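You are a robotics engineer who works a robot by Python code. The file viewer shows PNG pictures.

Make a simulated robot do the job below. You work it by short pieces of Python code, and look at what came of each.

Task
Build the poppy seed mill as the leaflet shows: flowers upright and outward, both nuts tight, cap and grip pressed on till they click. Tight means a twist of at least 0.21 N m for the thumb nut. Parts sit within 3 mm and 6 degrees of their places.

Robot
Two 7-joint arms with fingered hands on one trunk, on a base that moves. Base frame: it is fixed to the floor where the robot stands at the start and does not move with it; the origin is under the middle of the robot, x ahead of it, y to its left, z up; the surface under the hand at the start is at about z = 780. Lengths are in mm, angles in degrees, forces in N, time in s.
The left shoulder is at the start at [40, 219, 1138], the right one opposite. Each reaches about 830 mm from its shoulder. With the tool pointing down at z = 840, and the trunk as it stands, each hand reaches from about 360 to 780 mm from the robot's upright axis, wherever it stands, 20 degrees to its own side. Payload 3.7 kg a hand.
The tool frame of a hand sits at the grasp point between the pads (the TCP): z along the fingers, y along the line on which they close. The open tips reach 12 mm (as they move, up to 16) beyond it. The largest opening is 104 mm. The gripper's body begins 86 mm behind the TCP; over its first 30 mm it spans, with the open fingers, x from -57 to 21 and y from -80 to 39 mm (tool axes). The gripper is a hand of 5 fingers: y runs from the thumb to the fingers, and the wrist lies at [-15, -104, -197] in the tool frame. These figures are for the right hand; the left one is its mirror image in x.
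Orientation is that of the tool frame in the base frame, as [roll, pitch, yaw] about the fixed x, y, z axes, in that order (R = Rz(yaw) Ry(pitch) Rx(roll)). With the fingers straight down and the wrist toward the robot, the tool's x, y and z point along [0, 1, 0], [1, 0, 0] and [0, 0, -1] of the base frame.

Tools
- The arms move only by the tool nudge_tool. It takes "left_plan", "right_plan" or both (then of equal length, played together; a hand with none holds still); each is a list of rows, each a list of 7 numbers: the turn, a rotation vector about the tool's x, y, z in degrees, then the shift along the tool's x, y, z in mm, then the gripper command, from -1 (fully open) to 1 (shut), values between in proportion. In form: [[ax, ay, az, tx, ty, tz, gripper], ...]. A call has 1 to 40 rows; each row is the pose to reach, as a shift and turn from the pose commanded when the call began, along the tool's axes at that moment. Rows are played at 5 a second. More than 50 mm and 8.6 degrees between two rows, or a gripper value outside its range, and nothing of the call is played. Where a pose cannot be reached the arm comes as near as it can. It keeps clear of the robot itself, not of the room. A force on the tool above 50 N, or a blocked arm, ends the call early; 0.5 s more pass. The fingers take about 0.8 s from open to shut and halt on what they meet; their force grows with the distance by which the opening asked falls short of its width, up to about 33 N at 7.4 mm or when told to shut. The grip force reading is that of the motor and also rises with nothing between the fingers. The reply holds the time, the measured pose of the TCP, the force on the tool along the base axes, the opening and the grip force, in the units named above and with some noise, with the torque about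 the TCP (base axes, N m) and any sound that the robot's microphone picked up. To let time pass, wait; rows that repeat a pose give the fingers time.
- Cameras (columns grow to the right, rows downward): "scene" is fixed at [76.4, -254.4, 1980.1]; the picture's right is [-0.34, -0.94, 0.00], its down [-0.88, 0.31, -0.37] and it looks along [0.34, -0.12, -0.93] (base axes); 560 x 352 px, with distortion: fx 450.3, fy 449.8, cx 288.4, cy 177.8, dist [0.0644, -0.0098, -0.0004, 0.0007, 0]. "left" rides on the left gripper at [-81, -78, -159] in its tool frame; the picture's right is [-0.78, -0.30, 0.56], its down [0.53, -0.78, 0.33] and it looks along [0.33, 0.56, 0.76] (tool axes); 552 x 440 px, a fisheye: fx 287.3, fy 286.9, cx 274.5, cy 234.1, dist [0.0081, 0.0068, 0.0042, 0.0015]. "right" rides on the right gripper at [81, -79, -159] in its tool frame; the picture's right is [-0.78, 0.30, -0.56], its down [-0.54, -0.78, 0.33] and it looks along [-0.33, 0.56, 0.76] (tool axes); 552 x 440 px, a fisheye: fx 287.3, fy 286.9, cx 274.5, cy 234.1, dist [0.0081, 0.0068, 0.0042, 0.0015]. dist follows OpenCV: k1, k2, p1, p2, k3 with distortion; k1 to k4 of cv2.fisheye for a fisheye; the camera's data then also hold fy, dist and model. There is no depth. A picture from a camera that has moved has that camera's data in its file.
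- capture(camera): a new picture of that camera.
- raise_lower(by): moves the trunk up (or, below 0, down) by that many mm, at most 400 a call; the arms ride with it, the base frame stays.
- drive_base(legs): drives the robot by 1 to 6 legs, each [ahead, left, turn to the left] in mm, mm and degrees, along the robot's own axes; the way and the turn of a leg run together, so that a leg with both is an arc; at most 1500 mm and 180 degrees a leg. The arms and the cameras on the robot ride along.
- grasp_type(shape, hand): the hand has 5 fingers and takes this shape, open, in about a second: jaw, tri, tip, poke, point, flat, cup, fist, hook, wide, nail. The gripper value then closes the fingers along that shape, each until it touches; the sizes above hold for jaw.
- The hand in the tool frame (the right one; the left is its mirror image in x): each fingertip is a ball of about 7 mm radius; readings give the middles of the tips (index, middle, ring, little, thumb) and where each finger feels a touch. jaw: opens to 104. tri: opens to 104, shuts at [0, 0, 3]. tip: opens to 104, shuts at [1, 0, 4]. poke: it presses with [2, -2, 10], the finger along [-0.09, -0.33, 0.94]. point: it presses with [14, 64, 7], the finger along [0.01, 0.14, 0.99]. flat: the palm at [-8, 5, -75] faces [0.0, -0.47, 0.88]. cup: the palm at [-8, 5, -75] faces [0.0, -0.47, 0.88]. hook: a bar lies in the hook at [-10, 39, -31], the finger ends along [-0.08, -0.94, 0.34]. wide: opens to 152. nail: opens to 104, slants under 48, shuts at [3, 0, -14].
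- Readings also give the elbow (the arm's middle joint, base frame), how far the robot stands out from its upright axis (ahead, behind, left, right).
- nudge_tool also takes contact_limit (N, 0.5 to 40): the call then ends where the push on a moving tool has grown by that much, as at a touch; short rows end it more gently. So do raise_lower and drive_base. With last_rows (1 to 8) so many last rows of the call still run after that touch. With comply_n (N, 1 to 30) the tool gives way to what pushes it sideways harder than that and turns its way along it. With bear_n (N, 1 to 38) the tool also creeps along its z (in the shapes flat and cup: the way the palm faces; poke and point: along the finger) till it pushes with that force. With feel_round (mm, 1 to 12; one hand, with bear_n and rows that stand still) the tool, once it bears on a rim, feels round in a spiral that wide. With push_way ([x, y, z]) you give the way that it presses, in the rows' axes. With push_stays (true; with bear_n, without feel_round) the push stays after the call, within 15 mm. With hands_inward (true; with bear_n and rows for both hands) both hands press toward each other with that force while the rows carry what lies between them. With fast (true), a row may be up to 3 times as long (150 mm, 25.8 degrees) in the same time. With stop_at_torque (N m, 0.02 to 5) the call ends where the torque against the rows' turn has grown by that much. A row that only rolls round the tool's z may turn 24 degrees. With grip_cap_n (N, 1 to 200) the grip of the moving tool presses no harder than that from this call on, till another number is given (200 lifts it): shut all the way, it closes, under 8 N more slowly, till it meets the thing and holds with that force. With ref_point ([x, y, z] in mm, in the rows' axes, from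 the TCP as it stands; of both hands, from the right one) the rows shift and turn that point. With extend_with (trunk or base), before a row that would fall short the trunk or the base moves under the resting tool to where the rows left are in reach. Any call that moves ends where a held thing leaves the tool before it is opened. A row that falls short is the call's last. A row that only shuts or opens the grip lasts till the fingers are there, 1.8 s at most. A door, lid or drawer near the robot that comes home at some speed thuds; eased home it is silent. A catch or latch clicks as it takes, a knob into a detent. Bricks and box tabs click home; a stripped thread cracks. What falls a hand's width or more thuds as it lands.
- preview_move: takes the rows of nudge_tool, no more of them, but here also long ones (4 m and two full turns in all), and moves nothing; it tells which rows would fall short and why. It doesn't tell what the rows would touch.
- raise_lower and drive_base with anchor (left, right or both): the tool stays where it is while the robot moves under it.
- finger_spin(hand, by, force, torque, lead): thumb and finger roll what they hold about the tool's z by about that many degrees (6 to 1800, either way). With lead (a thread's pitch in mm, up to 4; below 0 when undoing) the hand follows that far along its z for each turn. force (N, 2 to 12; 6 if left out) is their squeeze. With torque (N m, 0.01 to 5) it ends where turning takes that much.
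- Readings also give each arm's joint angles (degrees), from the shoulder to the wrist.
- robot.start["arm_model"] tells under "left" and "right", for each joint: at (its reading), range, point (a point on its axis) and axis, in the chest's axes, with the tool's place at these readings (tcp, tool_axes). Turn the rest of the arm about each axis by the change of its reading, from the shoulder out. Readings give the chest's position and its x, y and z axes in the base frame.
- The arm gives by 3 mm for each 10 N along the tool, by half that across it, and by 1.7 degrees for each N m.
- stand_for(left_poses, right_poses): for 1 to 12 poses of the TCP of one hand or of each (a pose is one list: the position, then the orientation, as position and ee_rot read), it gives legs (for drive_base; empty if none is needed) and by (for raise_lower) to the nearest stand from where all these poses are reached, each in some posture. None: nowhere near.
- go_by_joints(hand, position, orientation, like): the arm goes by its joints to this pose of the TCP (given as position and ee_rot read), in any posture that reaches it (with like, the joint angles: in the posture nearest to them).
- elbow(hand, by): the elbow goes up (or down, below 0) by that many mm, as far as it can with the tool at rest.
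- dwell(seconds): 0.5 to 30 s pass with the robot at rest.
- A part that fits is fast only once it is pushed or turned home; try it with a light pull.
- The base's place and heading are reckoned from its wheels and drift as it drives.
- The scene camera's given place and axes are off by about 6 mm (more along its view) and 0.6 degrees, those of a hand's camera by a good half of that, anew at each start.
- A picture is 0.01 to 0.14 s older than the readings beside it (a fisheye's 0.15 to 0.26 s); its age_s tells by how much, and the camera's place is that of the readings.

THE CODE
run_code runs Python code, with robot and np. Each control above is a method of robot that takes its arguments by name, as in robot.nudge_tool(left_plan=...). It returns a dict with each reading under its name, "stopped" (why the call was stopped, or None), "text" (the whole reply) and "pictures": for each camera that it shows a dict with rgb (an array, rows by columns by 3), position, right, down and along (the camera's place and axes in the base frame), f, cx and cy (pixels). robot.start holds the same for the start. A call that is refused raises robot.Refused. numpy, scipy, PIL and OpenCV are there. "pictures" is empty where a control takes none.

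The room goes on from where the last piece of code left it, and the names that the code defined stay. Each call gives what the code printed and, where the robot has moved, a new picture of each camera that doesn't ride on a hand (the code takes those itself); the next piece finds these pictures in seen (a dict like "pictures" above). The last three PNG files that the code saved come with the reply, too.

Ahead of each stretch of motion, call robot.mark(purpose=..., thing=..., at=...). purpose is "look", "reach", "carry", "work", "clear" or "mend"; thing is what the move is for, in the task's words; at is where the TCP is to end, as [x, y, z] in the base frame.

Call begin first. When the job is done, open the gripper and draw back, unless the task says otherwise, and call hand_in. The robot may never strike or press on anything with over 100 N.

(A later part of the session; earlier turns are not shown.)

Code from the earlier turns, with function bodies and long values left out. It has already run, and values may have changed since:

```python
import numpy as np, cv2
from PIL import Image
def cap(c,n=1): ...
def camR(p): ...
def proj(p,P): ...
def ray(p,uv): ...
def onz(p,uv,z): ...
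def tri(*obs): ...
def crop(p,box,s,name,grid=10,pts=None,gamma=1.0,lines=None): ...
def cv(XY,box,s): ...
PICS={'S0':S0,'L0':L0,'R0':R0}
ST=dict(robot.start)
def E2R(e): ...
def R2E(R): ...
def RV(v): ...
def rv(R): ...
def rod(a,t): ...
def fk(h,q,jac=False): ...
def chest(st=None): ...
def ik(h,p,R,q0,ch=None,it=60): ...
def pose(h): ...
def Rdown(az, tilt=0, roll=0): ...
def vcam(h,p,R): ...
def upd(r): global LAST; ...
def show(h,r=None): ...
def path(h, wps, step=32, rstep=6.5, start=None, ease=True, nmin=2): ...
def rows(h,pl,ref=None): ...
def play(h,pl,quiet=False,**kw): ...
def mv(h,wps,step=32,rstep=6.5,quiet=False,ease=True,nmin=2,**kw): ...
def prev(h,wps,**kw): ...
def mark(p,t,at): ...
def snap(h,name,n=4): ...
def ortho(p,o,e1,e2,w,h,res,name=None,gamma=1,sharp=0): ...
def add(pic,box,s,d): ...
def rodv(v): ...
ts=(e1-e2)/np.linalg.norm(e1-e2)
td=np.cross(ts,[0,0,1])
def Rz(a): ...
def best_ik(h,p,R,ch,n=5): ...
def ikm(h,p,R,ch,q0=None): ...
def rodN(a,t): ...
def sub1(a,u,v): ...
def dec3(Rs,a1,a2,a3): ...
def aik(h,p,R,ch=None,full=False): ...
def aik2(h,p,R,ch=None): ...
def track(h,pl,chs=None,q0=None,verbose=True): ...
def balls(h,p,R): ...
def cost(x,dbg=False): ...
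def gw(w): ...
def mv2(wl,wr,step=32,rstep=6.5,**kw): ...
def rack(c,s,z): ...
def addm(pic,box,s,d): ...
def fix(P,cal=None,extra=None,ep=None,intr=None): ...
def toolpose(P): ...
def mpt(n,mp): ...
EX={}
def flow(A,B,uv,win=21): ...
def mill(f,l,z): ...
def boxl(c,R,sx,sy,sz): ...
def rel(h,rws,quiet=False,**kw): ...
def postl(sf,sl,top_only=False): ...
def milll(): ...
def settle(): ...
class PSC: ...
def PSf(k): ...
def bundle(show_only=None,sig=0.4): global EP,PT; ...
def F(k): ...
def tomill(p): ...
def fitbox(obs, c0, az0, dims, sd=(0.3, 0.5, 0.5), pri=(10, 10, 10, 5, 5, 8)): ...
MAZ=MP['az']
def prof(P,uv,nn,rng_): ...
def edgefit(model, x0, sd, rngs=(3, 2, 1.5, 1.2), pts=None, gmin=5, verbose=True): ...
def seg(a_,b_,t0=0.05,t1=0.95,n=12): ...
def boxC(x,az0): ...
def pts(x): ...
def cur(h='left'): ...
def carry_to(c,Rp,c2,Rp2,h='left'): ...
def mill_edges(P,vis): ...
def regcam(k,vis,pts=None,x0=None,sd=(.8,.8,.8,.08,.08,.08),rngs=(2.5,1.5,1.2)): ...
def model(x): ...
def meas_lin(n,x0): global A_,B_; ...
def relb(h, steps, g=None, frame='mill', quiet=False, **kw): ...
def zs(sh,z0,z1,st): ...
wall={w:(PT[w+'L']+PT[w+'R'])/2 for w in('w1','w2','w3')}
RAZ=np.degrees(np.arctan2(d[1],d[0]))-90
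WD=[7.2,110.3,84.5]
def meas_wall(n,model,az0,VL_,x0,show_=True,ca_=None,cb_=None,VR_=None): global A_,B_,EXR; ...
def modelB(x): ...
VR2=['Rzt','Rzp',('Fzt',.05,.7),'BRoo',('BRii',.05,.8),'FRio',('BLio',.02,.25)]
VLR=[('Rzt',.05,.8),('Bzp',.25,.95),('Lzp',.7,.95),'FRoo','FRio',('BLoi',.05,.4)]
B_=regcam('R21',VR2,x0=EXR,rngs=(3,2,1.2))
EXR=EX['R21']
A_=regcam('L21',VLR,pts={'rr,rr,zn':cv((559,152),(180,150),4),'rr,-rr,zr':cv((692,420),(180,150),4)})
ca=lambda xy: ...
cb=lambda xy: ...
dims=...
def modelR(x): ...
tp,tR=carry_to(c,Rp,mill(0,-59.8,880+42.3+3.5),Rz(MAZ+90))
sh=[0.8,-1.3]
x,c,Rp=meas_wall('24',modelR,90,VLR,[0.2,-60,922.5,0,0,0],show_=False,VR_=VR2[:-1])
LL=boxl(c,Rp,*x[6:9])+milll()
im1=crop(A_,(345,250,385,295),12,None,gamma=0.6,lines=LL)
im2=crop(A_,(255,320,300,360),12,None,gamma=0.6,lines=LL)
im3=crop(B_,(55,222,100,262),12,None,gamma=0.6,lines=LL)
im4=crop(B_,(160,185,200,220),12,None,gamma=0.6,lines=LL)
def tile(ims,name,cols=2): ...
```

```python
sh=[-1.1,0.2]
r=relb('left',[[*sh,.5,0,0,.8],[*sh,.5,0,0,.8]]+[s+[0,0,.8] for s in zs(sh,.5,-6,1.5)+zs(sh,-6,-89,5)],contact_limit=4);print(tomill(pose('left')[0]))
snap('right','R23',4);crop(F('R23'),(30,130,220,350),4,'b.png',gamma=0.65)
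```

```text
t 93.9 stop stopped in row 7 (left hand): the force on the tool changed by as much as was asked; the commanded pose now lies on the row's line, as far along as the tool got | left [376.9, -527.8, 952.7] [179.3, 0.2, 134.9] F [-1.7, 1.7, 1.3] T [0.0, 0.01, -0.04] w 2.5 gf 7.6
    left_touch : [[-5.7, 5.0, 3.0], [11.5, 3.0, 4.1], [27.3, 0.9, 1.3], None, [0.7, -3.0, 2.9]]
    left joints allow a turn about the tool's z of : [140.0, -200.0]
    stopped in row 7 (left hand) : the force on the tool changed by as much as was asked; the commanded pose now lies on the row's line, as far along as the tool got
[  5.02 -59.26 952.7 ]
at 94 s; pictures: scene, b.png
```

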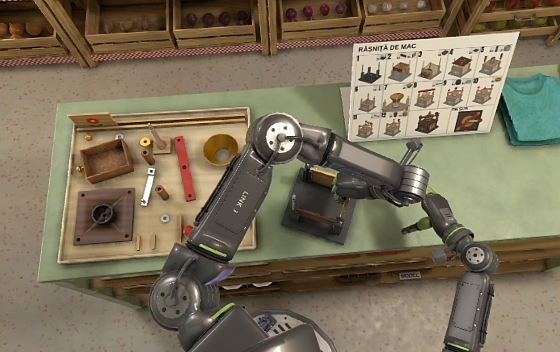

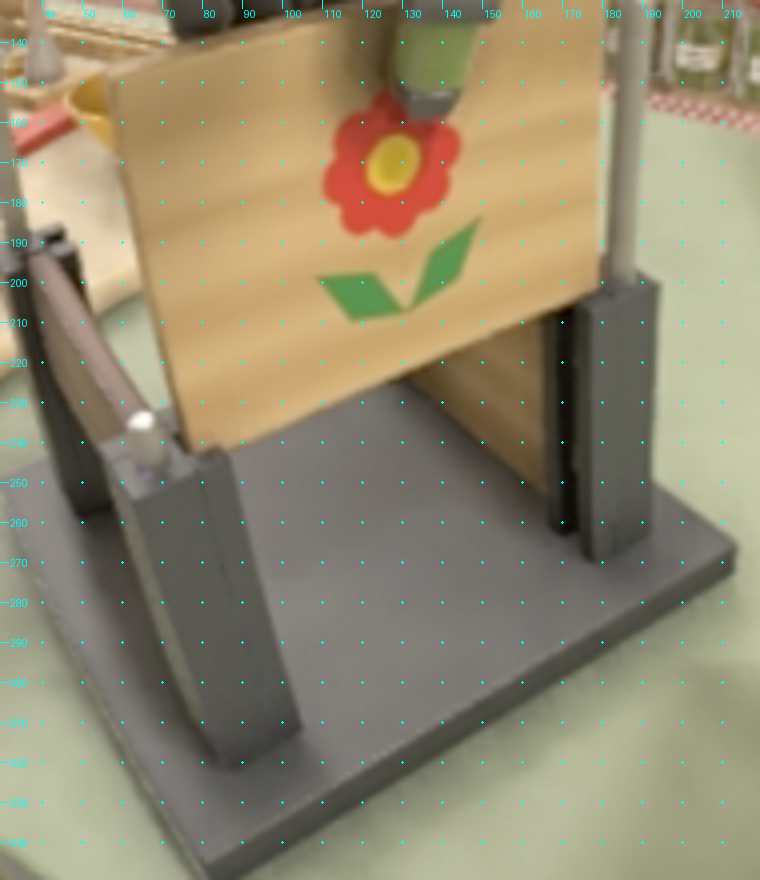

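```python
settle()
x,c,Rp=meas_wall('25',modelR,90,VLR,[0,-59.5,921,-2,0,0],show_=False,VR_=VR2[:-1])
LL=boxl(c,Rp,*x[6:9])+milll()
im1=crop(A_,(345,250,385,295),12,None,gamma=0.6,lines=LL);im2=crop(A_,(345,250,385,295),12,None,gamma=0.5,grid=0)
im3=crop(B_,(160,185,200,220),12,None,gamma=0.5,grid=0);im4=crop(B_,(160,185,200,220),12,None,gamma=0.6,lines=LL)
tile([im1,im2,im3,im4],'a.png')
B18=fix(PICS['R16'],extra=EX['R14']);tile([crop(B18,(160,185,200,220),12,None,gamma=0.5,lines=milll()),crop(F('L21'),(360,265,405,310),10,None,gamma=0.5,lines=milll())],'b.png')
```

```text
x [-2.1  -0.59 -2.01  0.07  0.2   0.03] sd [0.41 0.42 0.47 0.07 0.07 0.07]
  edge res ['-0.2/0.1/12', '0.2/0.1/12', '-0.6/0.6/12', '0.2/0.2/12', '-0.4/0.2/12', '0.2/0.1/12']
x [ 0.31  1.36  0.19 -0.1   0.03  0.03] sd [0.48 0.44 0.46 0.07 0.07 0.07]
  edge res ['-0.1/0.1/12', '0.0/0.1/12', '-0.0/0.5/9', '-0.3/0.1/10', '0.1/0.2/12', '-0.0/0.2/12']
x [ -0.86 -59.94 921.23  -2.01  -0.35   0.23   7.19 110.2   84.3 ] sd [0.1  0.14 0.15 0.19 0.21 0.18 0.1  0.14 0.23]
  edge res ['-0.0/0.3/12', '-0.1/0.1/12', '0.0/0.3/12', '-0.1/0.3/6', '0.1/0.4/11', '0.2/0.3/12', '-0.0/0.4/12', '-0.0/0.4/12']
bottom ends [ 55.69 -59.46 881.03] [-54.45 -59.9  877.17]
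at 94 s; pictures: scene, a.png, b.png
```

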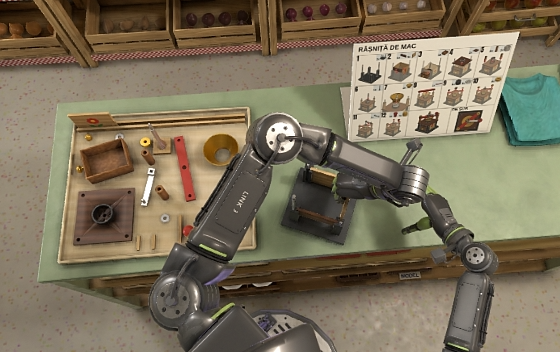

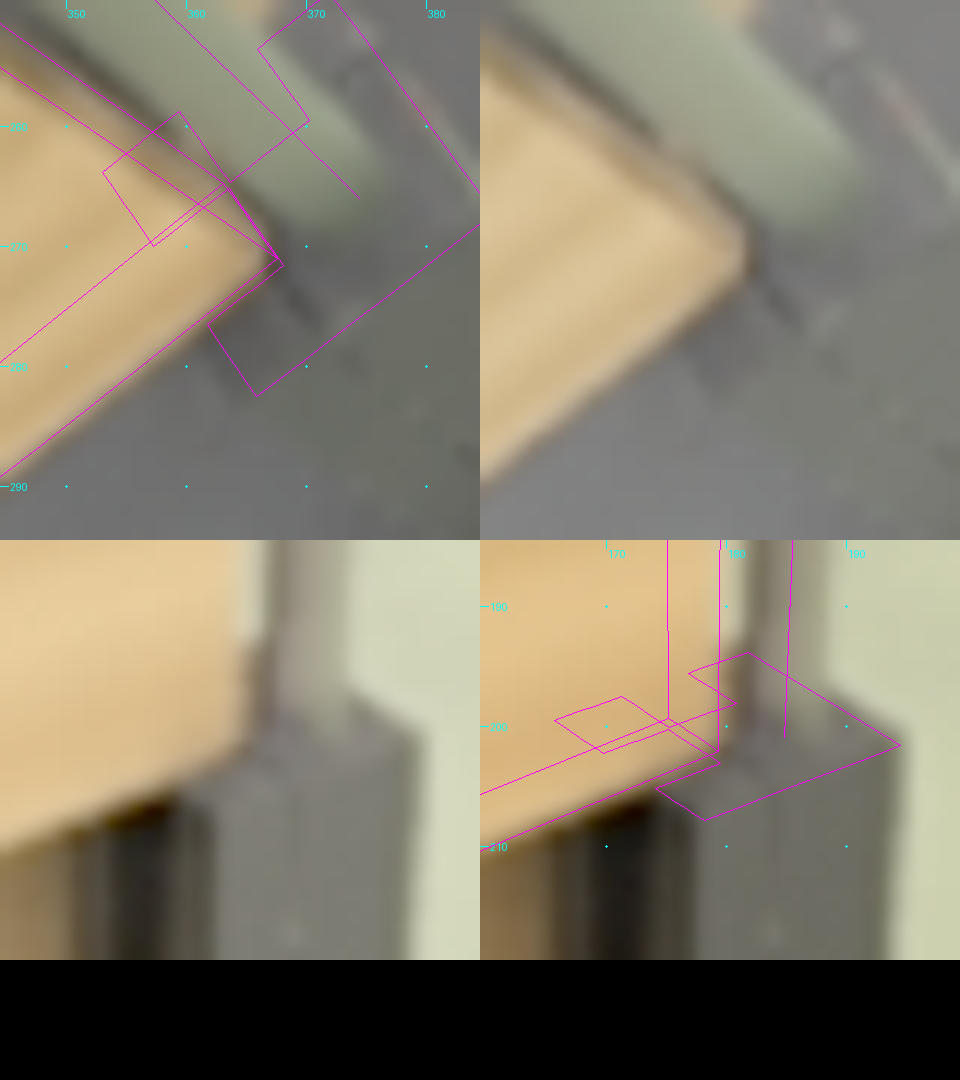

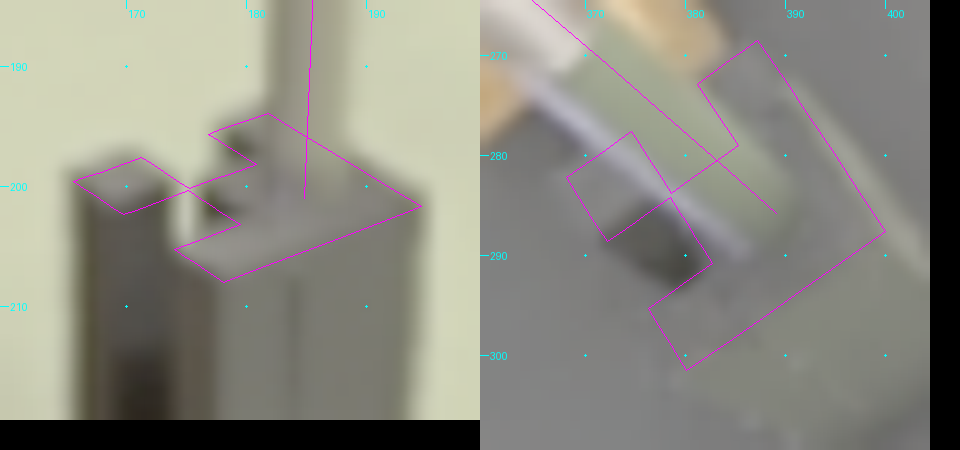

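```python
st=[[-.7,0,1.0],[-1.4,0,.8],[-1.4,0,-1],[-1.4,0,-2.5],[-1.4,0,-4],[-1.4,0,-6],[-1.0,0,-9,0,.5,0],[-.4,0,-13,0,1.0,0],[0.2,0,-18,0,1.5,0]]+[[0.6,0,z,0,1.8,0] for z in np.arange(-23,-90,-5)]
r=relb('left',st,contact_limit=4);print(tomill(pose('left')[0]))
snap('right','R23',4);crop(F('R23'),(30,130,220,350),4,'b.png',gamma=0.65)
```

```text
t 96.3 stop stopped in row 7 (left hand): the force on the tool changed by as much as was asked; the commanded pose now lies on the row's line, as far along as the tool got | left [375.8, -527.8, 949.9] [179.3, 0.3, 134.9] F [-1.6, 0.9, 0.4] T [0.04, 0.02, -0.03] w 2.3 gf 7.8
    left_touch : [[-5.8, 5.7, 4.0], [10.8, 2.0, 4.2], [27.2, 0.2, -0.2], None, [0.5, -4.6, 2.7]]
    left joints allow a turn about the tool's z of : [140.0, -200.0]
    stopped in row 7 (left hand) : the force on the tool changed by as much as was asked; the commanded pose now lies on the row's line, as far along as the tool got
[  4.15 -59.94 949.9 ]
at 96 s; pictures: scene, b.png
```

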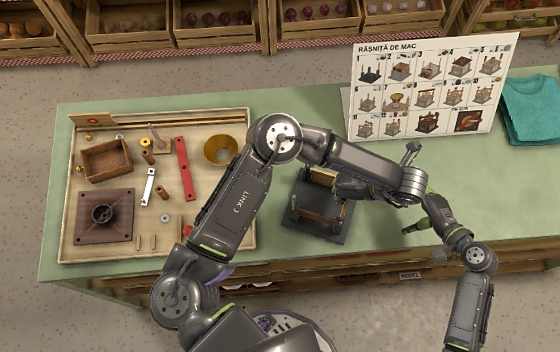

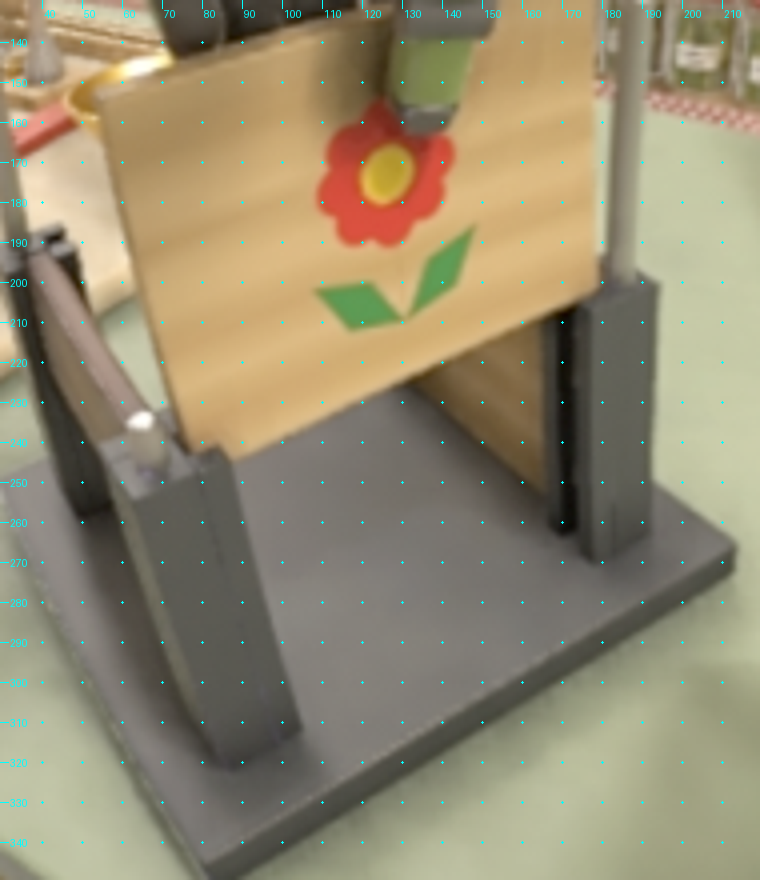

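```python
r=relb('left',[[0,0,2],[0,0,4,0,.6,0],[0.5,0,4.5,0,1.5,0]]);settle()
x,c,Rp=meas_wall('26',modelR,90,VLR,[-1.5,-59.7,922.5,-2.5,0,0],show_=False,VR_=VR2[:-1])
LL=boxl(c,Rp,*x[6:9])+milll()
im1=crop(A_,(345,250,385,295),12,None,gamma=0.6,lines=LL);im2=crop(A_,(255,320,300,360),12,None,gamma=0.6,lines=LL)
im3=crop(B_,(55,222,100,262),12,None,gamma=0.6,lines=LL);im4=crop(B_,(160,185,200,220),12,None,gamma=0.6,lines=LL)
tile([im1,im2,im3,im4],'a.png')
```

```text
t 97.3 stop None | left [375.4, -527.1, 953.3] [179.4, -1.3, 135.0] F [0.4, 0.7, -0.3] T [0.01, -0.01, 0.0] w 2.2 gf 7.4
    left_touch : [[-6.3, 4.9, 3.7], [11.6, 2.1, 4.1], [26.5, 0.9, -0.4], None, [0.2, -3.7, 2.2]]
    left joints allow a turn about the tool's z of : [140.0, -200.0]
x [-2.17 -0.44 -2.17  0.08  0.22  0.02] sd [0.41 0.42 0.46 0.07 0.07 0.07]
  edge res ['-0.2/0.1/12', '0.1/0.1/12', '-0.3/0.8/12', '0.2/0.2/12', '-0.4/0.2/12', '0.1/0.1/12']
x [ 0.06 -0.03  0.66 -0.01  0.   -0.  ] sd [0.49 0.44 0.45 0.07 0.07 0.07]
  edge res ['-0.2/0.5/12', '-0.0/0.1/12', '0.0/0.8/9', '-0.1/0.3/12', '0.1/0.1/12', '0.1/0.2/12']
x [ -1.9  -60.21 923.34  -2.35  -1.02   0.49   7.19 110.28  84.26] sd [0.09 0.14 0.15 0.18 0.21 0.19 0.1  0.14 0.23]
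  edge res ['-0.0/0.2/12', '-0.2/0.1/12', '-0.1/0.1/12', '-0.0/0.5/6', '0.1/0.6/12', '0.2/0.2/12', '0.0/0.1/12', '0.1/0.3/12']
bottom ends [ 54.91 -59.   883.52] [-55.27 -59.9  878.99]
at 98 s; pictures: scene, a.png
```

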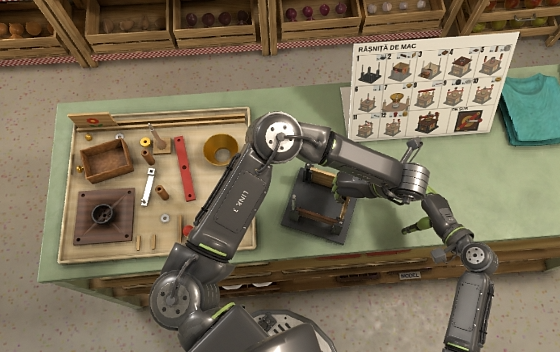

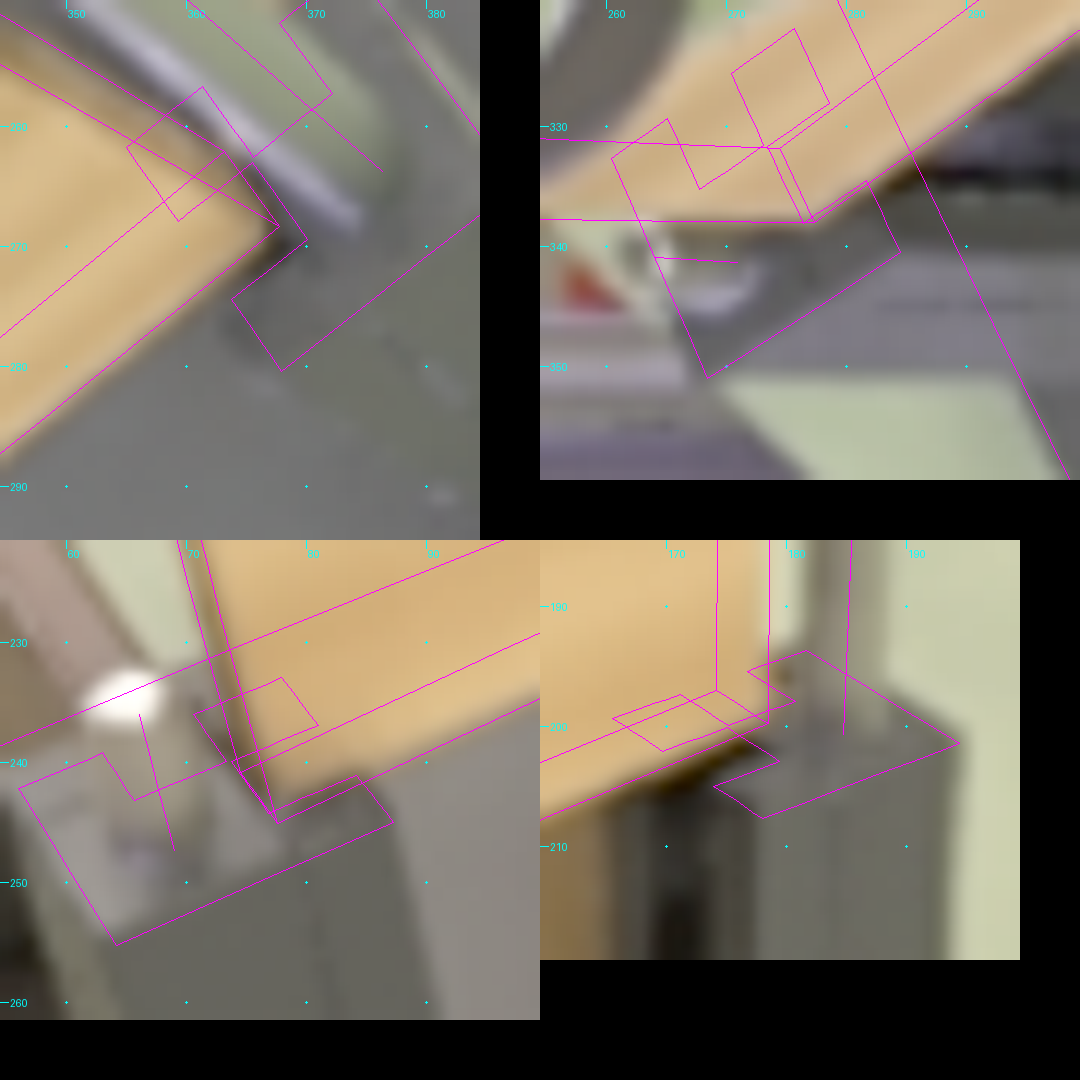

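```python
def turned(d,w,piv):
    # shift d and turn w (mill axes) about a pivot given from the TCP
    return [*(np.array(d,float)+np.array(piv,float)-rodv(w)@np.array(piv,float)),*w]
st=[turned([-.3,-.4,z],[0,0,-.45],[0,0,-73]) for z in(0,-1,-2.5,-4,-5.5,-7)]
st+=[turned([-.1,-.4,z],[-.8*u,2.2*u,-.45],[0,0,-68]) for z,u in((-9,.25),(-12,.5),(-15,.75),(-19,1))]
st+=[turned([0,-.4,z],[-.8,2.2,-.45],[0,0,-68]) for z in np.arange(-24,-91,-5)]
r=relb('left',st,contact_limit=4);print(tomill(pose('left')[0]))
snap('right','R23',4);crop(F('R23'),(30,130,220,350),4,'b.png',gamma=0.65)
```

```text
t 103.3 stop stopped in row 24 (left hand): the force on the tool changed by as much as was asked; the commanded pose now lies on the row's line, as far along as the tool got | left [378.8, -528.3, 868.8] [-179.3, -3.2, 134.5] F [0.2, 0.0, 0.2] T [-0.04, 0.01, 0.02] w 1.9 gf 7.8
    left_touch : [[-7.1, 4.4, 4.0], [10.8, 3.2, 4.5], [27.1, -0.7, -0.5], None, [0.2, -5.0, 2.8]]
    left joints allow a turn about the tool's z of : [140.0, -200.0]
    stopped in row 24 (left hand) : the force on the tool changed by as much as was asked; the commanded pose now lies on the row's line, as far along as the tool got
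[  6.83 -58.49 868.8 ]
at 103 s; pictures: scene, b.png
```

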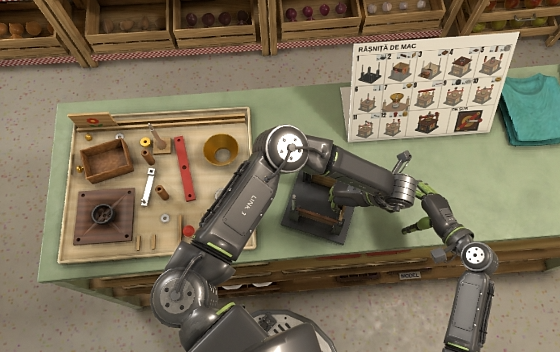

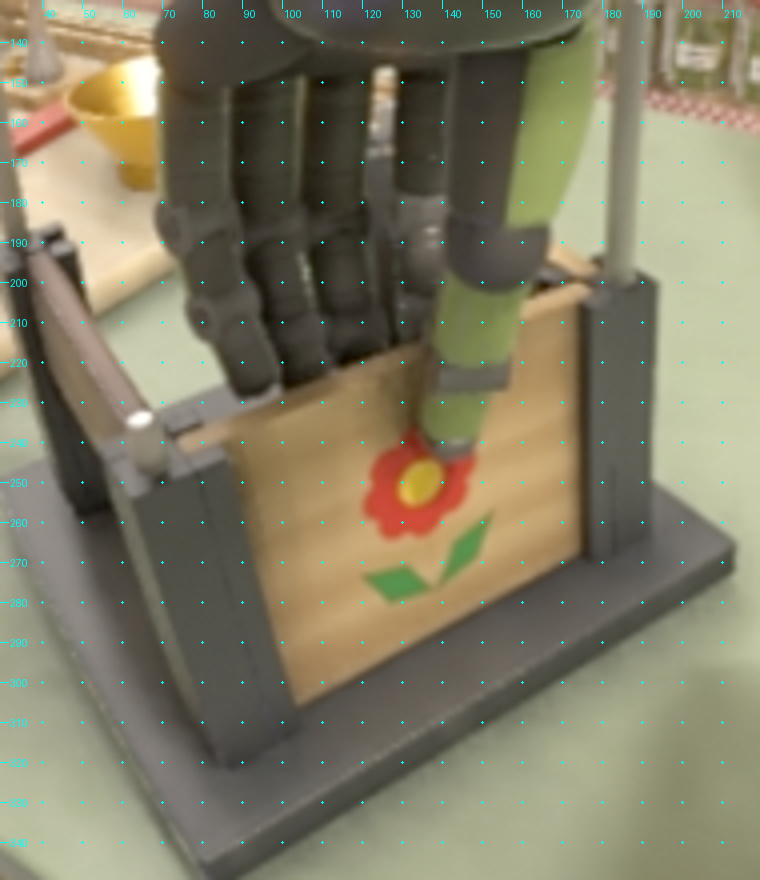

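```python
def sols(p,R,h='left'):
    o=aik(h,p,R,full=True)
    if o[1] is None: print('out',o[0]);return
    mg,Q,el=o
    for s3 in(-1,1):
        for s6 in(-1,1):
            m_=(np.sign(Q[:,2])==s3)&(np.sign(Q[:,5])==s6)&(mg>0)
            if m_.any(): i=np.where(m_,mg,-999).argmax();print('  ',round(mg[i]),Q[i].round(),el[i].round(),'D',round(aik(h,p,R)[2]))
g0=rack(wall['w1'],-8,860.5)
for az in(RAZ,):
    print('w1');sols(g0,Rdown(az))
print('mid');sols([650,-230,985],Rdown(-65));print('Lw');sols(mill(-8,60,957),Rdown(MAZ-95));sols(mill(-8,60,869),Rdown(MAZ-95))
p,R=pose('left');pre=rack(wall['w1'],-8,890)
wl=[(p+[0,0,40],R),(mill(25,-5,960),Rdown(45)),([610,-300,985],Rdown(20)),([800,-20,985],Rdown(RAZ+3)),(pre,Rdown(RAZ-2),gw(30))]
prev('left',wl);prev('left',wl+[(g0,None)]);
```

```text
w1
   22 [ -44.   96.  -46.   35. -141.  -34.  -65.] [ 514.   -3. 1193.] D 593
   33 [  46.   94. -112.   35.    5.   31.  128.] [ 501.   24. 1186.] D 593
   33 [ 47.  62. 113.  35. -33. -64. -63.] [ 518.  -76. 1095.] D 593
   27 [ 57.  65. 120.  35. 133.  61. 113.] [ 524.  -79. 1114.] D 593
mid
   34 [ 90. 113. -91. 105.  96. -52. -10.] [ 443.  105. 1190.] D 402
   24 [ 24. 123. -58. 105. -40.  22. 144.] [ 444.   49. 1337.] D 402
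   38 [ 120.   18.  108.  105.  -79.  -77. -127.] [ 436. -303. 1330.] D 402
   38 [120.  18. 108. 105. 101.  77.  53.] [ 436. -303. 1330.] D 402
Lw
   35 [ 51.  75. -50. 109. 105. -66. -42.] [ 526.  -66. 1136.] D 389
   35 [ 61.  76. -63. 109. -72.  62. 136.] [ 529.  -66. 1152.] D 389
   23 [-43. 114.  23. 109. 137. -39. -62.] [ 522.  -94. 1279.] D 389
   27 [-38. 120.  14. 109. -31.  35. 109.] [ 513. -109. 1307.] D 389
   40 [ 44.  72. -58. 104. 102. -54. -50.] [ 523.  -70. 1116.] D 406
   40 [ 44.  72. -58. 104. -78.  54. 130.] [ 523.  -70. 1116.] D 406
   22 [ 14.  40.   1. 104.  74. -93. -51.] [ 433. -102.  957.] D 406
   22 [  14.   40.    1.  104. -106.   93.  129.] [ 433. -102.  957.] D 406
33 left hand would fall short: row 28, 29, 30, 31, 32, 33 (row 28: joint 7 at its end (1 is at the shoulder); short by 5.0 mm and 0.0 degrees; another posture of the arm reaches the last pose; with extend_with the robot looks for a place from which the rows are in reach)
left fingertips at the last pose, as now bent (base frame): [[861.0, 39.0, 885.0], [865.0, 56.0, 885.0], [868.0, 72.0, 889.0], [872.0, 86.0, 901.0], [845.0, 50.0, 886.0]]
34 left hand would fall short: row 28, 29, 30, 31, 32, 33, 34 (row 28: joint 7 at its end (1 is at the shoulder); short by 18.0 mm and 1.0 degrees; another posture of the arm reaches the last pose; with extend_with the robot looks for a place from which the rows are in reach)
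left fingertips at the last pose, as now bent (base frame): [[861.0, 39.0, 856.0], [865.0, 56.0, 856.0], [868.0, 72.0, 860.0], [872.0, 86.0, 872.0], [845.0, 50.0, 857.0]]
at 103 s; pictures: scene
```

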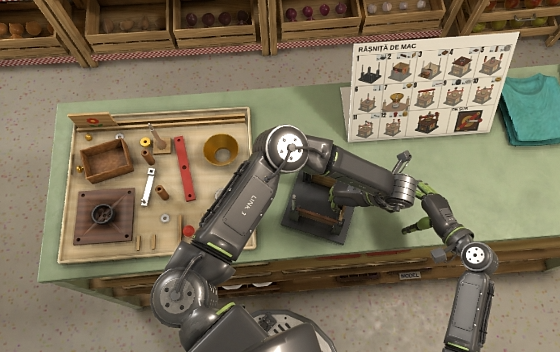

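```python
def dp(pl,q0=None,h='left',top=3,maxd=22,zmin=980):
    Ls=[]
    for w in pl:
        o=aik(h,w[0],w[1],full=True)
        if o[1] is None: print('out of reach at',w[0],o[0]);return
        mg,Q,el=o;ok=(mg>1)&(el[:,2]>zmin);Ls.append((mg[ok],Q[ok],el[ok]))
        if not ok.any(): print('no posture at',w[0]);return
    pen=lambda mg:np.maximum(0,20-mg)**2*0.15
    c=pen(Ls[-1][0]);nx=[]
    for i in range(len(pl)-2,-1,-1):
        D=np.abs(Ls[i][1][:,None]-Ls[i+1][1][None]);T=np.where(D.max(2)<maxd,(D**2).sum(2)*0.02,1e6)+c[None];j=T.argmin(1);c=T.min(1)+pen(Ls[i][0]);nx.insert(0,j)
    if q0 is not None: c=c+(np.abs(Ls[0][1]-q0)**2).sum(1)*0.02
    seen_=[];out=[]
    for k in np.argsort(c):
        if c[k]>1e5 or len(seen_)>=top: break
        if any(np.abs(Ls[0][1][k]-s).max()<70 for s in seen_): continue
        seen_.append(Ls[0][1][k]);ks=[k]
        for j in nx: ks.append(j[ks[-1]])
        Qs=np.array([L[1][k_] for L,k_ in zip(Ls,ks)]);out.append(Qs)
        print('cost',round(c[k]),'min margin',round(min(L[0][k_] for L,k_ in zip(Ls,ks))),'elbow z',[round(f([L[2][k_][2] for L,k_ in zip(Ls,ks)])) for f in(min,max)])
        for i in np.linspace(0,len(pl)-1,4).astype(int): print('    ',Qs[i].round())
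    if not out: print('no continuous way')
    return out
Rg=Rdown(RAZ-2);RL=Rdown(MAZ-95)
wlL=[(g0,Rg),(g0+[0,0,35],Rg),([815,-70,965],Rdown(RAZ-15)),([760,-190,985],Rdown(-50)),([600,-300,985],Rdown(-95)),(mill(-2,95,978),RL),(mill(-7,76,968),RL)]
o=dp(path('left',wlL+[(mill(-8,60,957),RL),(mill(-8,60,869),RL)],start=(pre,Rg),step=20,rstep=4))
print('drawer');o2=dp(path('left',[(mill(-8,60,1000),RL),([650,-100,980],Rdown(-100)),([745,105,900],Rdown(-88)),([745,105,815],Rdown(-88)),([745,105,900],Rdown(-88)),([500,-200,950],Rdown(-60)),(mill(-190,0,880),Rdown(MAZ)),(mill(-190,0,830),Rdown(MAZ)),(mill(-100,0,830),Rdown(MAZ))],start=(mill(-8,60,869),RL),step=20,rstep=4))
```

```text
cost 16 min margin 20 elbow z [1014, 1088]
     [-23.  66.  61.  35.  66. -57. -30.]
     [-17.  62.  61.  73.  59. -80. -17.]
     [  2.  58.  28. 106.  86. -94. -36.]
     [ 16.  55. -14. 104.  85. -77. -48.]
cost 22 min margin 18 elbow z [1012, 1066]
     [  -6.   63.   72.   35. -138.   64.  144.]
     [   9.   54.   61.   73. -142.   93.  152.]
     [  2.  58.  28. 106. -94.  94. 144.]
     [ 16.  55. -14. 104. -95.  77. 132.]
cost 22 min margin 20 elbow z [1014, 1067]
     [ 28.  61.  96.  35.  -4. -70. -53.]
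     [ -2.  57.  60.  73.  47. -88. -23.]
     [  2.  58.  28. 106.  86. -94. -36.]
     [ 16.  55. -14. 104.  85. -77. -48.]
drawer
out of reach at [737.18  86.94 926.73] -111.54165871962869
at 103 s; pictures: none, as the robot has not moved
```

```python
def simj(q0,q1,n=11,h='left'):
    c,Rc=chest()
    for u in np.linspace(0,1,n):
        q=np.array(q0)+(np.array(q1)-q0)*u;p,R,J,ps=fk(h,q,True);p=Rc@p+c;R=Rc@R;B=balls(h,p,R);i=(B[:,2]-B[:,3]).argmin()
        print(round(u,1),p.round(),'low',round(B[i,2]-B[i,3]),B[i,:2].round(),'elbow',(Rc@ps[3]+c).round(),'wrist',(Rc@ps[5]+c).round())
pa=np.array([560,-330,1010.]);Ra=Rdown(15);qa=ik('left',pa,Ra,ST['left_joint angles'])[0];print(qa.round())
pb=np.array([800,0,1000.]);Rb=Rdown(RAZ-2)
o=dp(path('left',[(pre,Rg)]+wlL,start=(pb,Rb),step=20,rstep=4))
for Qs in o[:3]: print(Qs[0].round());simj(qa,Qs[0],9)
```

```text
[ 108.   79. -106.  123. -118.  109.  -62.]
cost 20 min margin 20 elbow z [1028, 1077]
     [ -8.  58.  79.  70.  36. -90. -19.]
     [-22.  63.  70.  54.  57. -72. -24.]
     [ -7.  58.  43.  99.  79. -92. -30.]
     [ 24.  56.  -5. 109.  90. -92. -40.]
cost 31 min margin 20 elbow z [1024, 1107]
     [ 63.  51.  85.  70. -29. -92. -62.]
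     [ 12.  58.  76.  54.  24. -84. -38.]
     [ -7.  58.  43.  99.  79. -92. -30.]
     [ 24.  56.  -5. 109.  90. -92. -40.]
cost 31 min margin 19 elbow z [1187, 1351]
     [ 21. 121. -79.  70. -13.  25. 146.]
     [ 10. 109. -75.  54.   7.  31. 124.]
     [  9. 119. -43.  99. -21.  32. 114.]
     [-31. 128.   2. 109. -12.  35.  93.]
[ -8.  58.  79.  70.  36. -90. -19.]
0.0 [ 560. -330. 1010.] low 997 [ 619. -321.] elbow [ 529.  -58. 1209.] wrist [ 455. -342. 1207.]
0.1 [ 485. -451. 1041.] low 991 [ 528. -422.] elbow [ 532.  -75. 1197.] wrist [ 475. -359. 1244.]
0.2 [ 432. -541. 1164.] low 1083 [ 481. -513.] elbow [ 534.  -86. 1178.] wrist [ 503. -361. 1277.]
0.4 [ 473. -556. 1335.] low 1228 [ 482. -555.] elbow [ 532.  -91. 1154.] wrist [ 543. -346. 1299.]
0.5 [ 621. -478. 1452.] low 1245 [ 593. -312.] elbow [ 527.  -88. 1126.] wrist [ 593. -311. 1305.]
0.6 [ 804. -330. 1431.] low 1222 [ 739. -289.] elbow [ 518.  -75. 1097.] wrist [ 647. -253. 1292.]
0.8 [ 916. -169. 1283.] low 1158 [ 752. -217.] elbow [ 505.  -52. 1071.] wrist [ 693. -170. 1263.]
0.9 [ 905.  -52. 1102.] low 1070 [857. -24.] elbow [ 486.  -21. 1051.] wrist [ 718.  -66. 1225.]
1.0 [808.   7. 992.] low 979 [863. -16.] elbow [ 463.   16. 1040.] wrist [ 713.   52. 1189.]
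[ 63.  51.  85.  70. -29. -92. -62.]
0.0 [ 560. -330. 1010.] low 997 [ 619. -321.] elbow [ 529.  -58. 1209.] wrist [ 455. -342. 1207.]
0.1 [ 514. -478. 1120.] low 1077 [ 568. -458.] elbow [ 532.  -77. 1213.] wrist [ 466. -350. 1298.]
0.2 [ 455. -541. 1324.] low 1260 [ 505. -538.] elbow [ 534.  -94. 1212.] wrist [ 478. -326. 1383.]
0.4 [ 434. -460. 1552.] low 1388 [ 499. -273.] elbow [ 535. -109. 1207.] wrist [ 499. -273. 1448.]
0.5 [ 495. -251. 1694.] low 1421 [ 535. -198.] elbow [ 535. -122. 1197.] wrist [ 534. -198. 1480.]
0.6 [ 627.  -10. 1663.] low 1411 [ 584. -114.] elbow [ 535. -132. 1181.] wrist [ 584. -114. 1470.]
0.8 [ 767.  140. 1462.] low 1321 [721. -14.] elbow [ 533. -141. 1161.] wrist [ 638.  -37. 1414.]
0.9 [ 836.  133. 1194.] low 1167 [778. 138.] elbow [ 529. -149. 1135.] wrist [ 685.   21. 1317.]
1.0 [808.   7. 992.] low 979 [863. -16.] elbow [ 522. -155. 1107.] wrist [ 713.   52. 1189.]
[ 21. 121. -79.  70. -13.  25. 146.]
0.0 [ 560. -330. 1010.] low 997 [ 619. -321.] elbow [ 529.  -58. 1209.] wrist [ 455. -342. 1207.]
0.1 [ 552. -314.  944.] low 913 [ 595. -278.] elbow [ 523.  -33. 1191.] wrist [ 507. -324. 1163.]
0.2 [ 554. -286.  897.] low 857 [ 562. -235.] elbow [ 514.   -5. 1184.] wrist [ 556. -288. 1120.]
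0.4 [ 569. -244.  864.] low 826 [ 537. -203.] elbow [ 502.   22. 1189.] wrist [ 598. -236. 1086.]
0.5 [ 592. -192.  846.] low 815 [ 538. -183.] elbow [ 490.   44. 1203.] wrist [ 633. -172. 1065.]
0.6 [ 624. -135.  847.] low 818 [ 577. -166.] elbow [ 478.   59. 1227.] wrist [ 661. -103. 1065.]
0.8 [669. -81. 868.] low 838 [ 656. -136.] elbow [ 467.   66. 1257.] wrist [ 683.  -37. 1086.]
0.9 [731. -33. 914.] low 888 [759. -83.] elbow [ 459.   61. 1291.] wrist [ 699.   18. 1129.]
1.0 [808.   7. 992.] low 979 [863. -16.] elbow [ 453.   46. 1326.] wrist [ 712.   52. 1189.]
at 103 s; pictures: none, as the robot has not moved
```

```python
pa=np.array([650,-260,1020.]);Ra=Rdown(-30);qa=track('left',path('left',[(mill(25,-5,960),Rdown(45)),(pa,Ra)]),verbose=False)[-1][0];print(qa.round())
c_,Rc_=chest()
def dev(q0,q1):
    P=np.array([Rc_@fk('left',np.array(q0)+(np.array(q1)-q0)*u)[0]+c_ for u in np.linspace(0,1,11)]);d=P[-1]-P[0];t=np.clip((P-P[0])@d/(d@d),0,1)
    return np.linalg.norm(P-P[0]-t[:,None]*d,axis=1).max(),P[:,2].min()
for pb in([780,-90,1010.],[800,0,1010.]):
    mg,Q,el=aik('left',pb,Rb,full=True);ok=np.where((mg>8)&(Q[:,5]<0))[0]
    rs=sorted([(dev(qa,Q[i]),i) for i in ok]);print(pb)
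    for d,i in rs[:4]: print('  ',np.round(d),Q[i].round(),round(mg[i]),el[i].round())
    qb=Q[rs[0][1]];dp(path('left',[(pre,Rg)]+wlL,start=(np.array(pb),Rb),step=12,rstep=4),q0=qb,top=1,maxd=18)
```

```text
[  98.  107.  -90.  116. -115.   71. -133.]
[780, -90, 1010.0]
   [ 42. 976.] [  -8.  133.  -65.   86. -155.  -15.  -51.] 9 [ 454.  -46. 1389.]
   [ 48. 965.] [ -11.  134.  -66.   86. -144.  -17.  -60.] 13 [ 456.  -59. 1391.]
   [ 56. 957.] [ -14.  135.  -66.   86. -134.  -19.  -67.] 12 [ 458.  -72. 1392.]
   [ 66. 949.] [ -18.  136.  -67.   86. -126.  -21.  -72.] 11 [ 460.  -86. 1392.]
cost 829 min margin 2 elbow z [1189, 1403]
     [ -11.  133.  -67.   84. -144.  -18.  -60.]
     [ -23.  100.  -67.   39. -141.  -37.  -66.]
     [ -13.  132.  -46.   95. -150.  -33. -100.]
     [ -33.  144.  -10.  109. -158.  -36. -116.]
[800, 0, 1010.0]
   [ 76. 951.] [  -1.  126.  -78.   73. -150.  -27.  -62.] 14 [ 462.  -11. 1362.]
   [ 80. 942.] [  -5.  127.  -78.   73. -143.  -28.  -66.] 20 [ 465.  -22. 1364.]
   [ 84. 934.] [  -8.  127.  -79.   73. -136.  -30.  -70.] 20 [ 469.  -33. 1364.]
   [ 89. 927.] [ -12.  128.  -79.   73. -130.  -32.  -73.] 19 [ 473.  -44. 1364.]
cost 803 min margin 2 elbow z [1188, 1403]
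     [  -5.  126.  -79.   71. -142.  -29.  -67.]
     [ -20.  106.  -71.   45. -137.  -38.  -71.]
     [ -13.  133.  -45.   97. -149.  -33. -103.]
     [ -33.  144.  -10.  109. -158.  -36. -116.]
at 103 s; pictures: none, as the robot has not moved
```

```python
qnow=np.array(ST['left_joint angles']);p,R=pose('left')
for ro in(0,10,20):
    Rg_=Rdown(RAZ-2,0,ro);print('roll',ro)
    dp(path('left',[(p+[0,0,40],R),(mill(25,-5,960),Rdown(45)),([610,-300,985],Rdown(20)),([800,-20,985],Rg_),(pre,Rg_),(g0,Rg_)],step=15,rstep=3),q0=qnow,top=1,maxd=18)
print('drawer')
o=dp(path('left',[([745,70,815],Rdown(2)),([745,70,900],Rdown(2)),([500,-200,950],Rdown(30)),(mill(-190,0,880),Rdown(MAZ+90)),(mill(-190,0,830),Rdown(MAZ+90)),(mill(-100,0,830),Rdown(MAZ+90))],start=(np.array([745,70,900.]),Rdown(2)),step=20,rstep=4),top=4)
```

```text
roll 0
cost 398 min margin 5 elbow z [1159, 1401]
     [  97.   17. -124.   78.  -82.   97.  -15.]
     [ 120.   52. -132.  109.  -99.   99.  -33.]
     [ -15.  137.  -64.   98. -108.   -5.  -84.]
     [ -39.   94.  -46.   33. -147.  -35.  -64.]
roll 10
no continuous way
roll 20
no continuous way
drawer
out of reach at [ 512.76 -188.82  949.9 ] -500
at 103 s; pictures: none, as the robot has not moved
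```

```python
print(aik('left',[512,-189,950],Rdown(30)),aik('left',mill(-82,-13,930),Rdown(MAZ)))
def famA(p,R):
    o=aik('left',p,R,full=True)
    if o[1] is None: return o[0]
    mg,Q,el=o;m_=(Q[:,5]>0)&(Q[:,4]<0)&(Q[:,6]<60)&(Q[:,2]<0)
    if not m_.any(): return None
    i=np.where(m_,mg,-999).argmax();return round(mg[i]),Q[i].round().tolist()
def famB(p,R):
    o=aik('left',p,R,full=True)
    if o[1] is None: return o[0]
    mg,Q,el=o;m_=(Q[:,5]<0)&(Q[:,4]>-30)&(el[:,2]>990)
    if not m_.any(): return None
    i=np.where(m_,mg,-999).argmax();return round(mg[i]),Q[i].round().tolist()
for ro in(-20,0,10,20,30): print(ro,famA(g0,Rdown(RAZ-2,0,ro)),famA(mill(-8,60,960),Rdown(MAZ-95,0,ro)))
for nm,p_,R_ in[('drw',[745,70,815],Rdown(2)),('drw',[745,70,900],Rdown(2)),('m1',[600,-250,950],Rdown(25)),('m2',mill(-60,150,900),Rdown(45)),('pl',mill(-190,0,830),Rdown(MAZ+90)),('pl',mill(-100,0,830),Rdown(MAZ+90)),('fw',[745,110,815],Rdown(-88,0,25)),('fw',[745,110,870],Rdown(-88,0,25)),('fwp',mill(-190,0,830),Rdown(MAZ,0,25)),('fwp',mill(-100,0,830),Rdown(MAZ,0,25))]:
    print(nm,famA(p_,R_),famB(p_,R_))
```

```text
(np.float64(0.1257972824380431), array([ 145.14,   10.58,  146.41,  143.87,   53.29,  -27.09, -170.74]), np.float64(228.3202109222498), array([ 362.8 , -262.2 , 1434.19])) (np.float64(5.486439380206377), array([  82.2 ,   49.44,  -97.41,  138.51,   43.19, -101.65,  114.63]), np.float64(254.45247542870425), array([ 517.77, -218.94, 1156.6 ]))
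-20 -130.99709545042288 None
0 None None
10 None None
20 (4, [65.0, 100.0, -110.0, 56.0, -89.0, 20.0, -168.0]) None
30 (46, [-3.0, 101.0, -63.0, 61.0, -118.0, 15.0, -125.0]) (12, [-23.0, 121.0, -6.0, 131.0, -152.0, 7.0, -152.0])
drw (27, [59.0, 112.0, -120.0, 78.0, -127.0, 7.0, -98.0]) (36, [38.0, 38.0, 111.0, 78.0, -18.0, -75.0, -57.0])
drw (26, [34.0, 121.0, -99.0, 85.0, -76.0, 5.0, -141.0]) (35, [-31.0, 40.0, 81.0, 85.0, 38.0, -77.0, 4.0])
m1 (21, [0.0, 100.0, -15.0, 123.0, -121.0, 92.0, -54.0]) (21, [0.0, 100.0, -15.0, 123.0, 59.0, -92.0, 126.0])
m2 (14, [109.0, 55.0, -133.0, 125.0, -99.0, 99.0, -3.0]) (-1, [79.0, 62.0, -97.0, 125.0, 72.0, -116.0, 173.0])
pl (23, [89.0, 19.0, -123.0, 116.0, -85.0, 92.0, 34.0]) (23, [89.0, 19.0, -123.0, 116.0, 95.0, -92.0, -146.0])
pl (21, [93.0, 23.0, -126.0, 104.0, -85.0, 91.0, 16.0]) (8, [87.0, 26.0, -118.0, 104.0, 90.0, -98.0, -164.0])
fw (23, [126.0, 124.0, -123.0, 35.0, -54.0, 68.0, 51.0]) (32, [-32.0, 52.0, 85.0, 35.0, 80.0, -83.0, -126.0])
fw (25, [101.0, 122.0, -121.0, 45.0, -32.0, 63.0, 52.0]) (28, [-38.0, 51.0, 89.0, 45.0, 82.0, -87.0, -117.0])
fwp (13, [92.0, 5.0, -134.0, 128.0, -113.0, 99.0, -31.0]) (13, [92.0, 5.0, -134.0, 128.0, 67.0, -99.0, 149.0])
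fwp (17, [91.0, 21.0, -130.0, 121.0, -124.0, 98.0, -53.0]) (17, [91.0, 21.0, -130.0, 121.0, 56.0, -98.0, 127.0])
at 103 s; pictures: none, as the robot has not moved
```

```python
CH=None
def chest(st=None):
    if CH is not None: return CH
    st=st or ST
    return np.array(st['chest position']),np.array(st['chest axes']).T
c0,Rc0=chest()
for ds,dd,dh in[(80,0,0),(120,0,0),(140,0,0),(120,0,10),(100,0,15)]:
    CH=(c0+ts*ds+td*dd,Rz(dh)@Rc0);print('shift',ds,dd,dh)
    print('  w1',famA(g0,Rdown(RAZ-2)),'drw',famA([745,70,815],Rdown(2)),'pl',famA(mill(-100,0,830),Rdown(MAZ+90)),famA(mill(-190,0,830),Rdown(MAZ+90)))
    print('  top',[ (az,(famA(mill(0,0,1040),Rdown(az)) or [None])[0]) for az in(-110,-90,-70,-50,-30)],'FL',[ (az,(famA(mill(-63,63,990),Rdown(az)) or [None])[0]) for az in(-110,-90,-70,-50,-30)],'BR',[ (az,(famA(mill(63,-63,990),Rdown(az)) or [None])[0]) for az in(-110,-90,-70,-50,-30)])
    print('  right',aik('right',*pose('right'))[:3:2],aik('right',mill(0,-100,850),Rdown(10,50,0))[:3:2])
CH=None
```

```text
shift 80 0 0
  w1 None drw (27, [77.0, 115.0, -120.0, 91.0, -137.0, 27.0, -98.0]) pl (21, [91.0, 12.0, -123.0, 85.0, -81.0, 94.0, 7.0]) (24, [91.0, 8.0, -123.0, 99.0, -78.0, 91.0, 23.0])
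  top [(-110, -6), (-90, 28), (-70, 30), (-50, 30), (-30, 30)] FL [(-110, -1), (-90, 15), (-70, 11), (-50, 10), (-30, 14)] BR [(-110, None), (-90, 22), (-70, 47), (-50, 42), (-30, 34)]
  right (np.float64(30.701301969046995), np.float64(596.739808575166)) (np.float64(31.745807761250205), np.float64(562.309958219383))
shift 120 0 0
  w1 (4, [99.0, 104.0, -123.0, 65.0, -90.0, 31.0, -168.0]) drw (24, [83.0, 115.0, -122.0, 96.0, -140.0, 35.0, -96.0]) pl (20, [90.0, 5.0, -124.0, 73.0, -78.0, 95.0, 1.0]) (23, [91.0, 3.0, -123.0, 88.0, -75.0, 92.0, 18.0])
  top [(-110, -6), (-90, 28), (-70, 38), (-50, 38), (-30, 31)] FL [(-110, 2), (-90, 21), (-70, 18), (-50, 18), (-30, 21)] BR [(-110, None), (-90, 18), (-70, 47), (-50, 43), (-30, 35)]
  right (np.float64(-113.33094056250081), np.float64(624.7710189206583)) (np.float64(29.916706221166123), np.float64(584.2855989666632))
shift 140 0 0
  w1 (11, [89.0, 102.0, -117.0, 68.0, -91.0, 28.0, -161.0]) drw (22, [88.0, 114.0, -123.0, 98.0, -142.0, 40.0, -95.0]) pl (21, [91.0, 1.0, -126.0, 67.0, -75.0, 94.0, -2.0]) (22, [92.0, -1.0, -125.0, 83.0, -72.0, 91.0, 14.0])
  top [(-110, -7), (-90, 27), (-70, 42), (-50, 38), (-30, 31)] FL [(-110, 3), (-90, 24), (-70, 21), (-50, 21), (-30, 25)] BR [(-110, None), (-90, 15), (-70, 45), (-50, 44), (-30, 36)]
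  right (np.float64(-127.82430635326807), np.float64(639.2643847114256)) (np.float64(27.939322633166057), np.float64(595.976644834603))
shift 120 0 10
  w1 (8, [24.0, 87.0, -47.0, 62.0, -92.0, 32.0, -164.0]) drw (25, [85.0, 100.0, -121.0, 94.0, -139.0, 39.0, -96.0]) pl (15, [87.0, -8.0, -122.0, 60.0, -81.0, 98.0, -7.0]) (16, [87.0, -7.0, -119.0, 78.0, -80.0, 98.0, 11.0])
  top [(-110, None), (-90, 21), (-70, 48), (-50, 41), (-30, 34)] FL [(-110, -3), (-90, 30), (-70, 26), (-50, 26), (-30, 30)] BR [(-110, None), (-90, 8), (-70, 39), (-50, 35), (-30, 28)]
  right (np.float64(36.34007139738827), np.float64(589.4685044498706)) (np.float64(39.653433276567114), np.float64(551.599211793256))
shift 100 0 15
  w1 (2, [55.0, 80.0, -75.0, 56.0, -90.0, 34.0, -170.0]) drw (28, [59.0, 93.0, -96.0, 90.0, -136.0, 37.0, -97.0]) pl (13, [85.0, -10.0, -119.0, 61.0, -85.0, 100.0, -8.0]) (14, [85.0, -9.0, -116.0, 80.0, -84.0, 101.0, 10.0])
  top [(-110, None), (-90, 18), (-70, 47), (-50, 43), (-30, 36)] FL [(-110, -7), (-90, 31), (-70, 27), (-50, 27), (-30, 30)] BR [(-110, None), (-90, 5), (-70, 35), (-50, 31), (-30, 24)]
  right (np.float64(53.652387698241085), np.float64(558.3399912472256)) (np.float64(43.47065007766395), np.float64(524.8524458660864))
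at 103 s; pictures: none, as the robot has not moved
```

```python
CH=(c0+ts*140+td*3,Rz(12)@Rc0)
print('w1',famA(g0,Rdown(RAZ-2)),famA(g0,Rdown(RAZ+1)),'right',aik('right',*pose('right'))[:3:2],'pl',famA(mill(-100,0,830),Rdown(MAZ+90)))
RL=Rdown(MAZ+265)
wlL=[(g0+[0,0,35],Rdown(RAZ)),([815,-70,950],Rdown(RAZ+10)),([720,-215,950],Rdown(50)),([600,-250,950],Rdown(130)),([520,-320,965],Rdown(195)),(mill(-2,95,975),RL),(mill(-7,76,968),RL)]
o=dp(path('left',wlL+[(mill(-8,60,957),RL),(mill(-8,60,869),RL)],start=(g0,Rdown(RAZ)),step=20,rstep=4),q0=np.array([89,102,-117,68,-91,28,-161.]),top=1)
CH=None
p,R=pose('left')
mark('clear','flower wall (right)',p+[0,0,50])
r=rel('left',[[0,0,0,0,0,0,gw(18)],[0,0,0,0,0,0,gw(26)]],quiet=True)
wl=[(p+[0,0,40],R),(mill(25,-5,965),Rdown(42)),([560,-380,1015],Rdown(15))]
r=mv('left',wl,step=38)
v=Rz(-ST['robot x, y, heading'][2]-3)@(ts*140+td*3);print(v)
mark('reach','flower wall (sidestep)',[650,-120,1015])
r=upd(robot.drive_base(legs=[[float(v[0]),float(v[1]),12]],anchor='right'));show('left');show('right');print(r['robot x, y, heading'],r['chest position'])
```

```text
w1 (16, [85.0, 84.0, -112.0, 64.0, -94.0, 30.0, -156.0]) (23, [87.0, 84.0, -115.0, 65.0, -98.0, 31.0, -149.0]) right (np.float64(31.690625372360273), np.float64(595.5678774901638)) pl (10, [81.0, -13.0, -114.0, 49.0, -90.0, 104.0, -13.0])
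cost 458 min margin 8 elbow z [1165, 1261]
     [  48.   85.  -68.   66. -102.   36. -153.]
     [ 101.   42. -119.   68. -105.   94.  -55.]
     [ 101.   32. -124.   54.  -34.   95.   54.]
     [  94.   26. -123.   71.  -36.   39.  114.]
t 107.3 stop None | left [561.3, -380.7, 1013.0] [-180.0, 0.0, 104.8] F [0.2, -0.9, -0.2] T [-0.01, 0.0, 0.04] w 25.4 gf 0.0
    left joints allow a turn about the tool's z of : [90.0, -250.0]
[-100.47   97.55    0.  ]
t 111.1 stop None | left [621.0, -119.4, 1013.4] [-179.9, 0.0, 117.0] F [0.4, -0.6, 0.6] T [0.03, -0.01, -0.03] w 25.4 gf 0.0
t 111.1 stop None | right [305.3, -651.2, 889.1] [153.9, -28.4, 87.2] F [0.0, 0.2, 0.0] T [0.03, -0.02, -0.01] w 103.8 gf 0.1
[32.4, -41.7, -52.4] [34.1, -41.7, 1188.6]
at 111 s; pictures: scene
```

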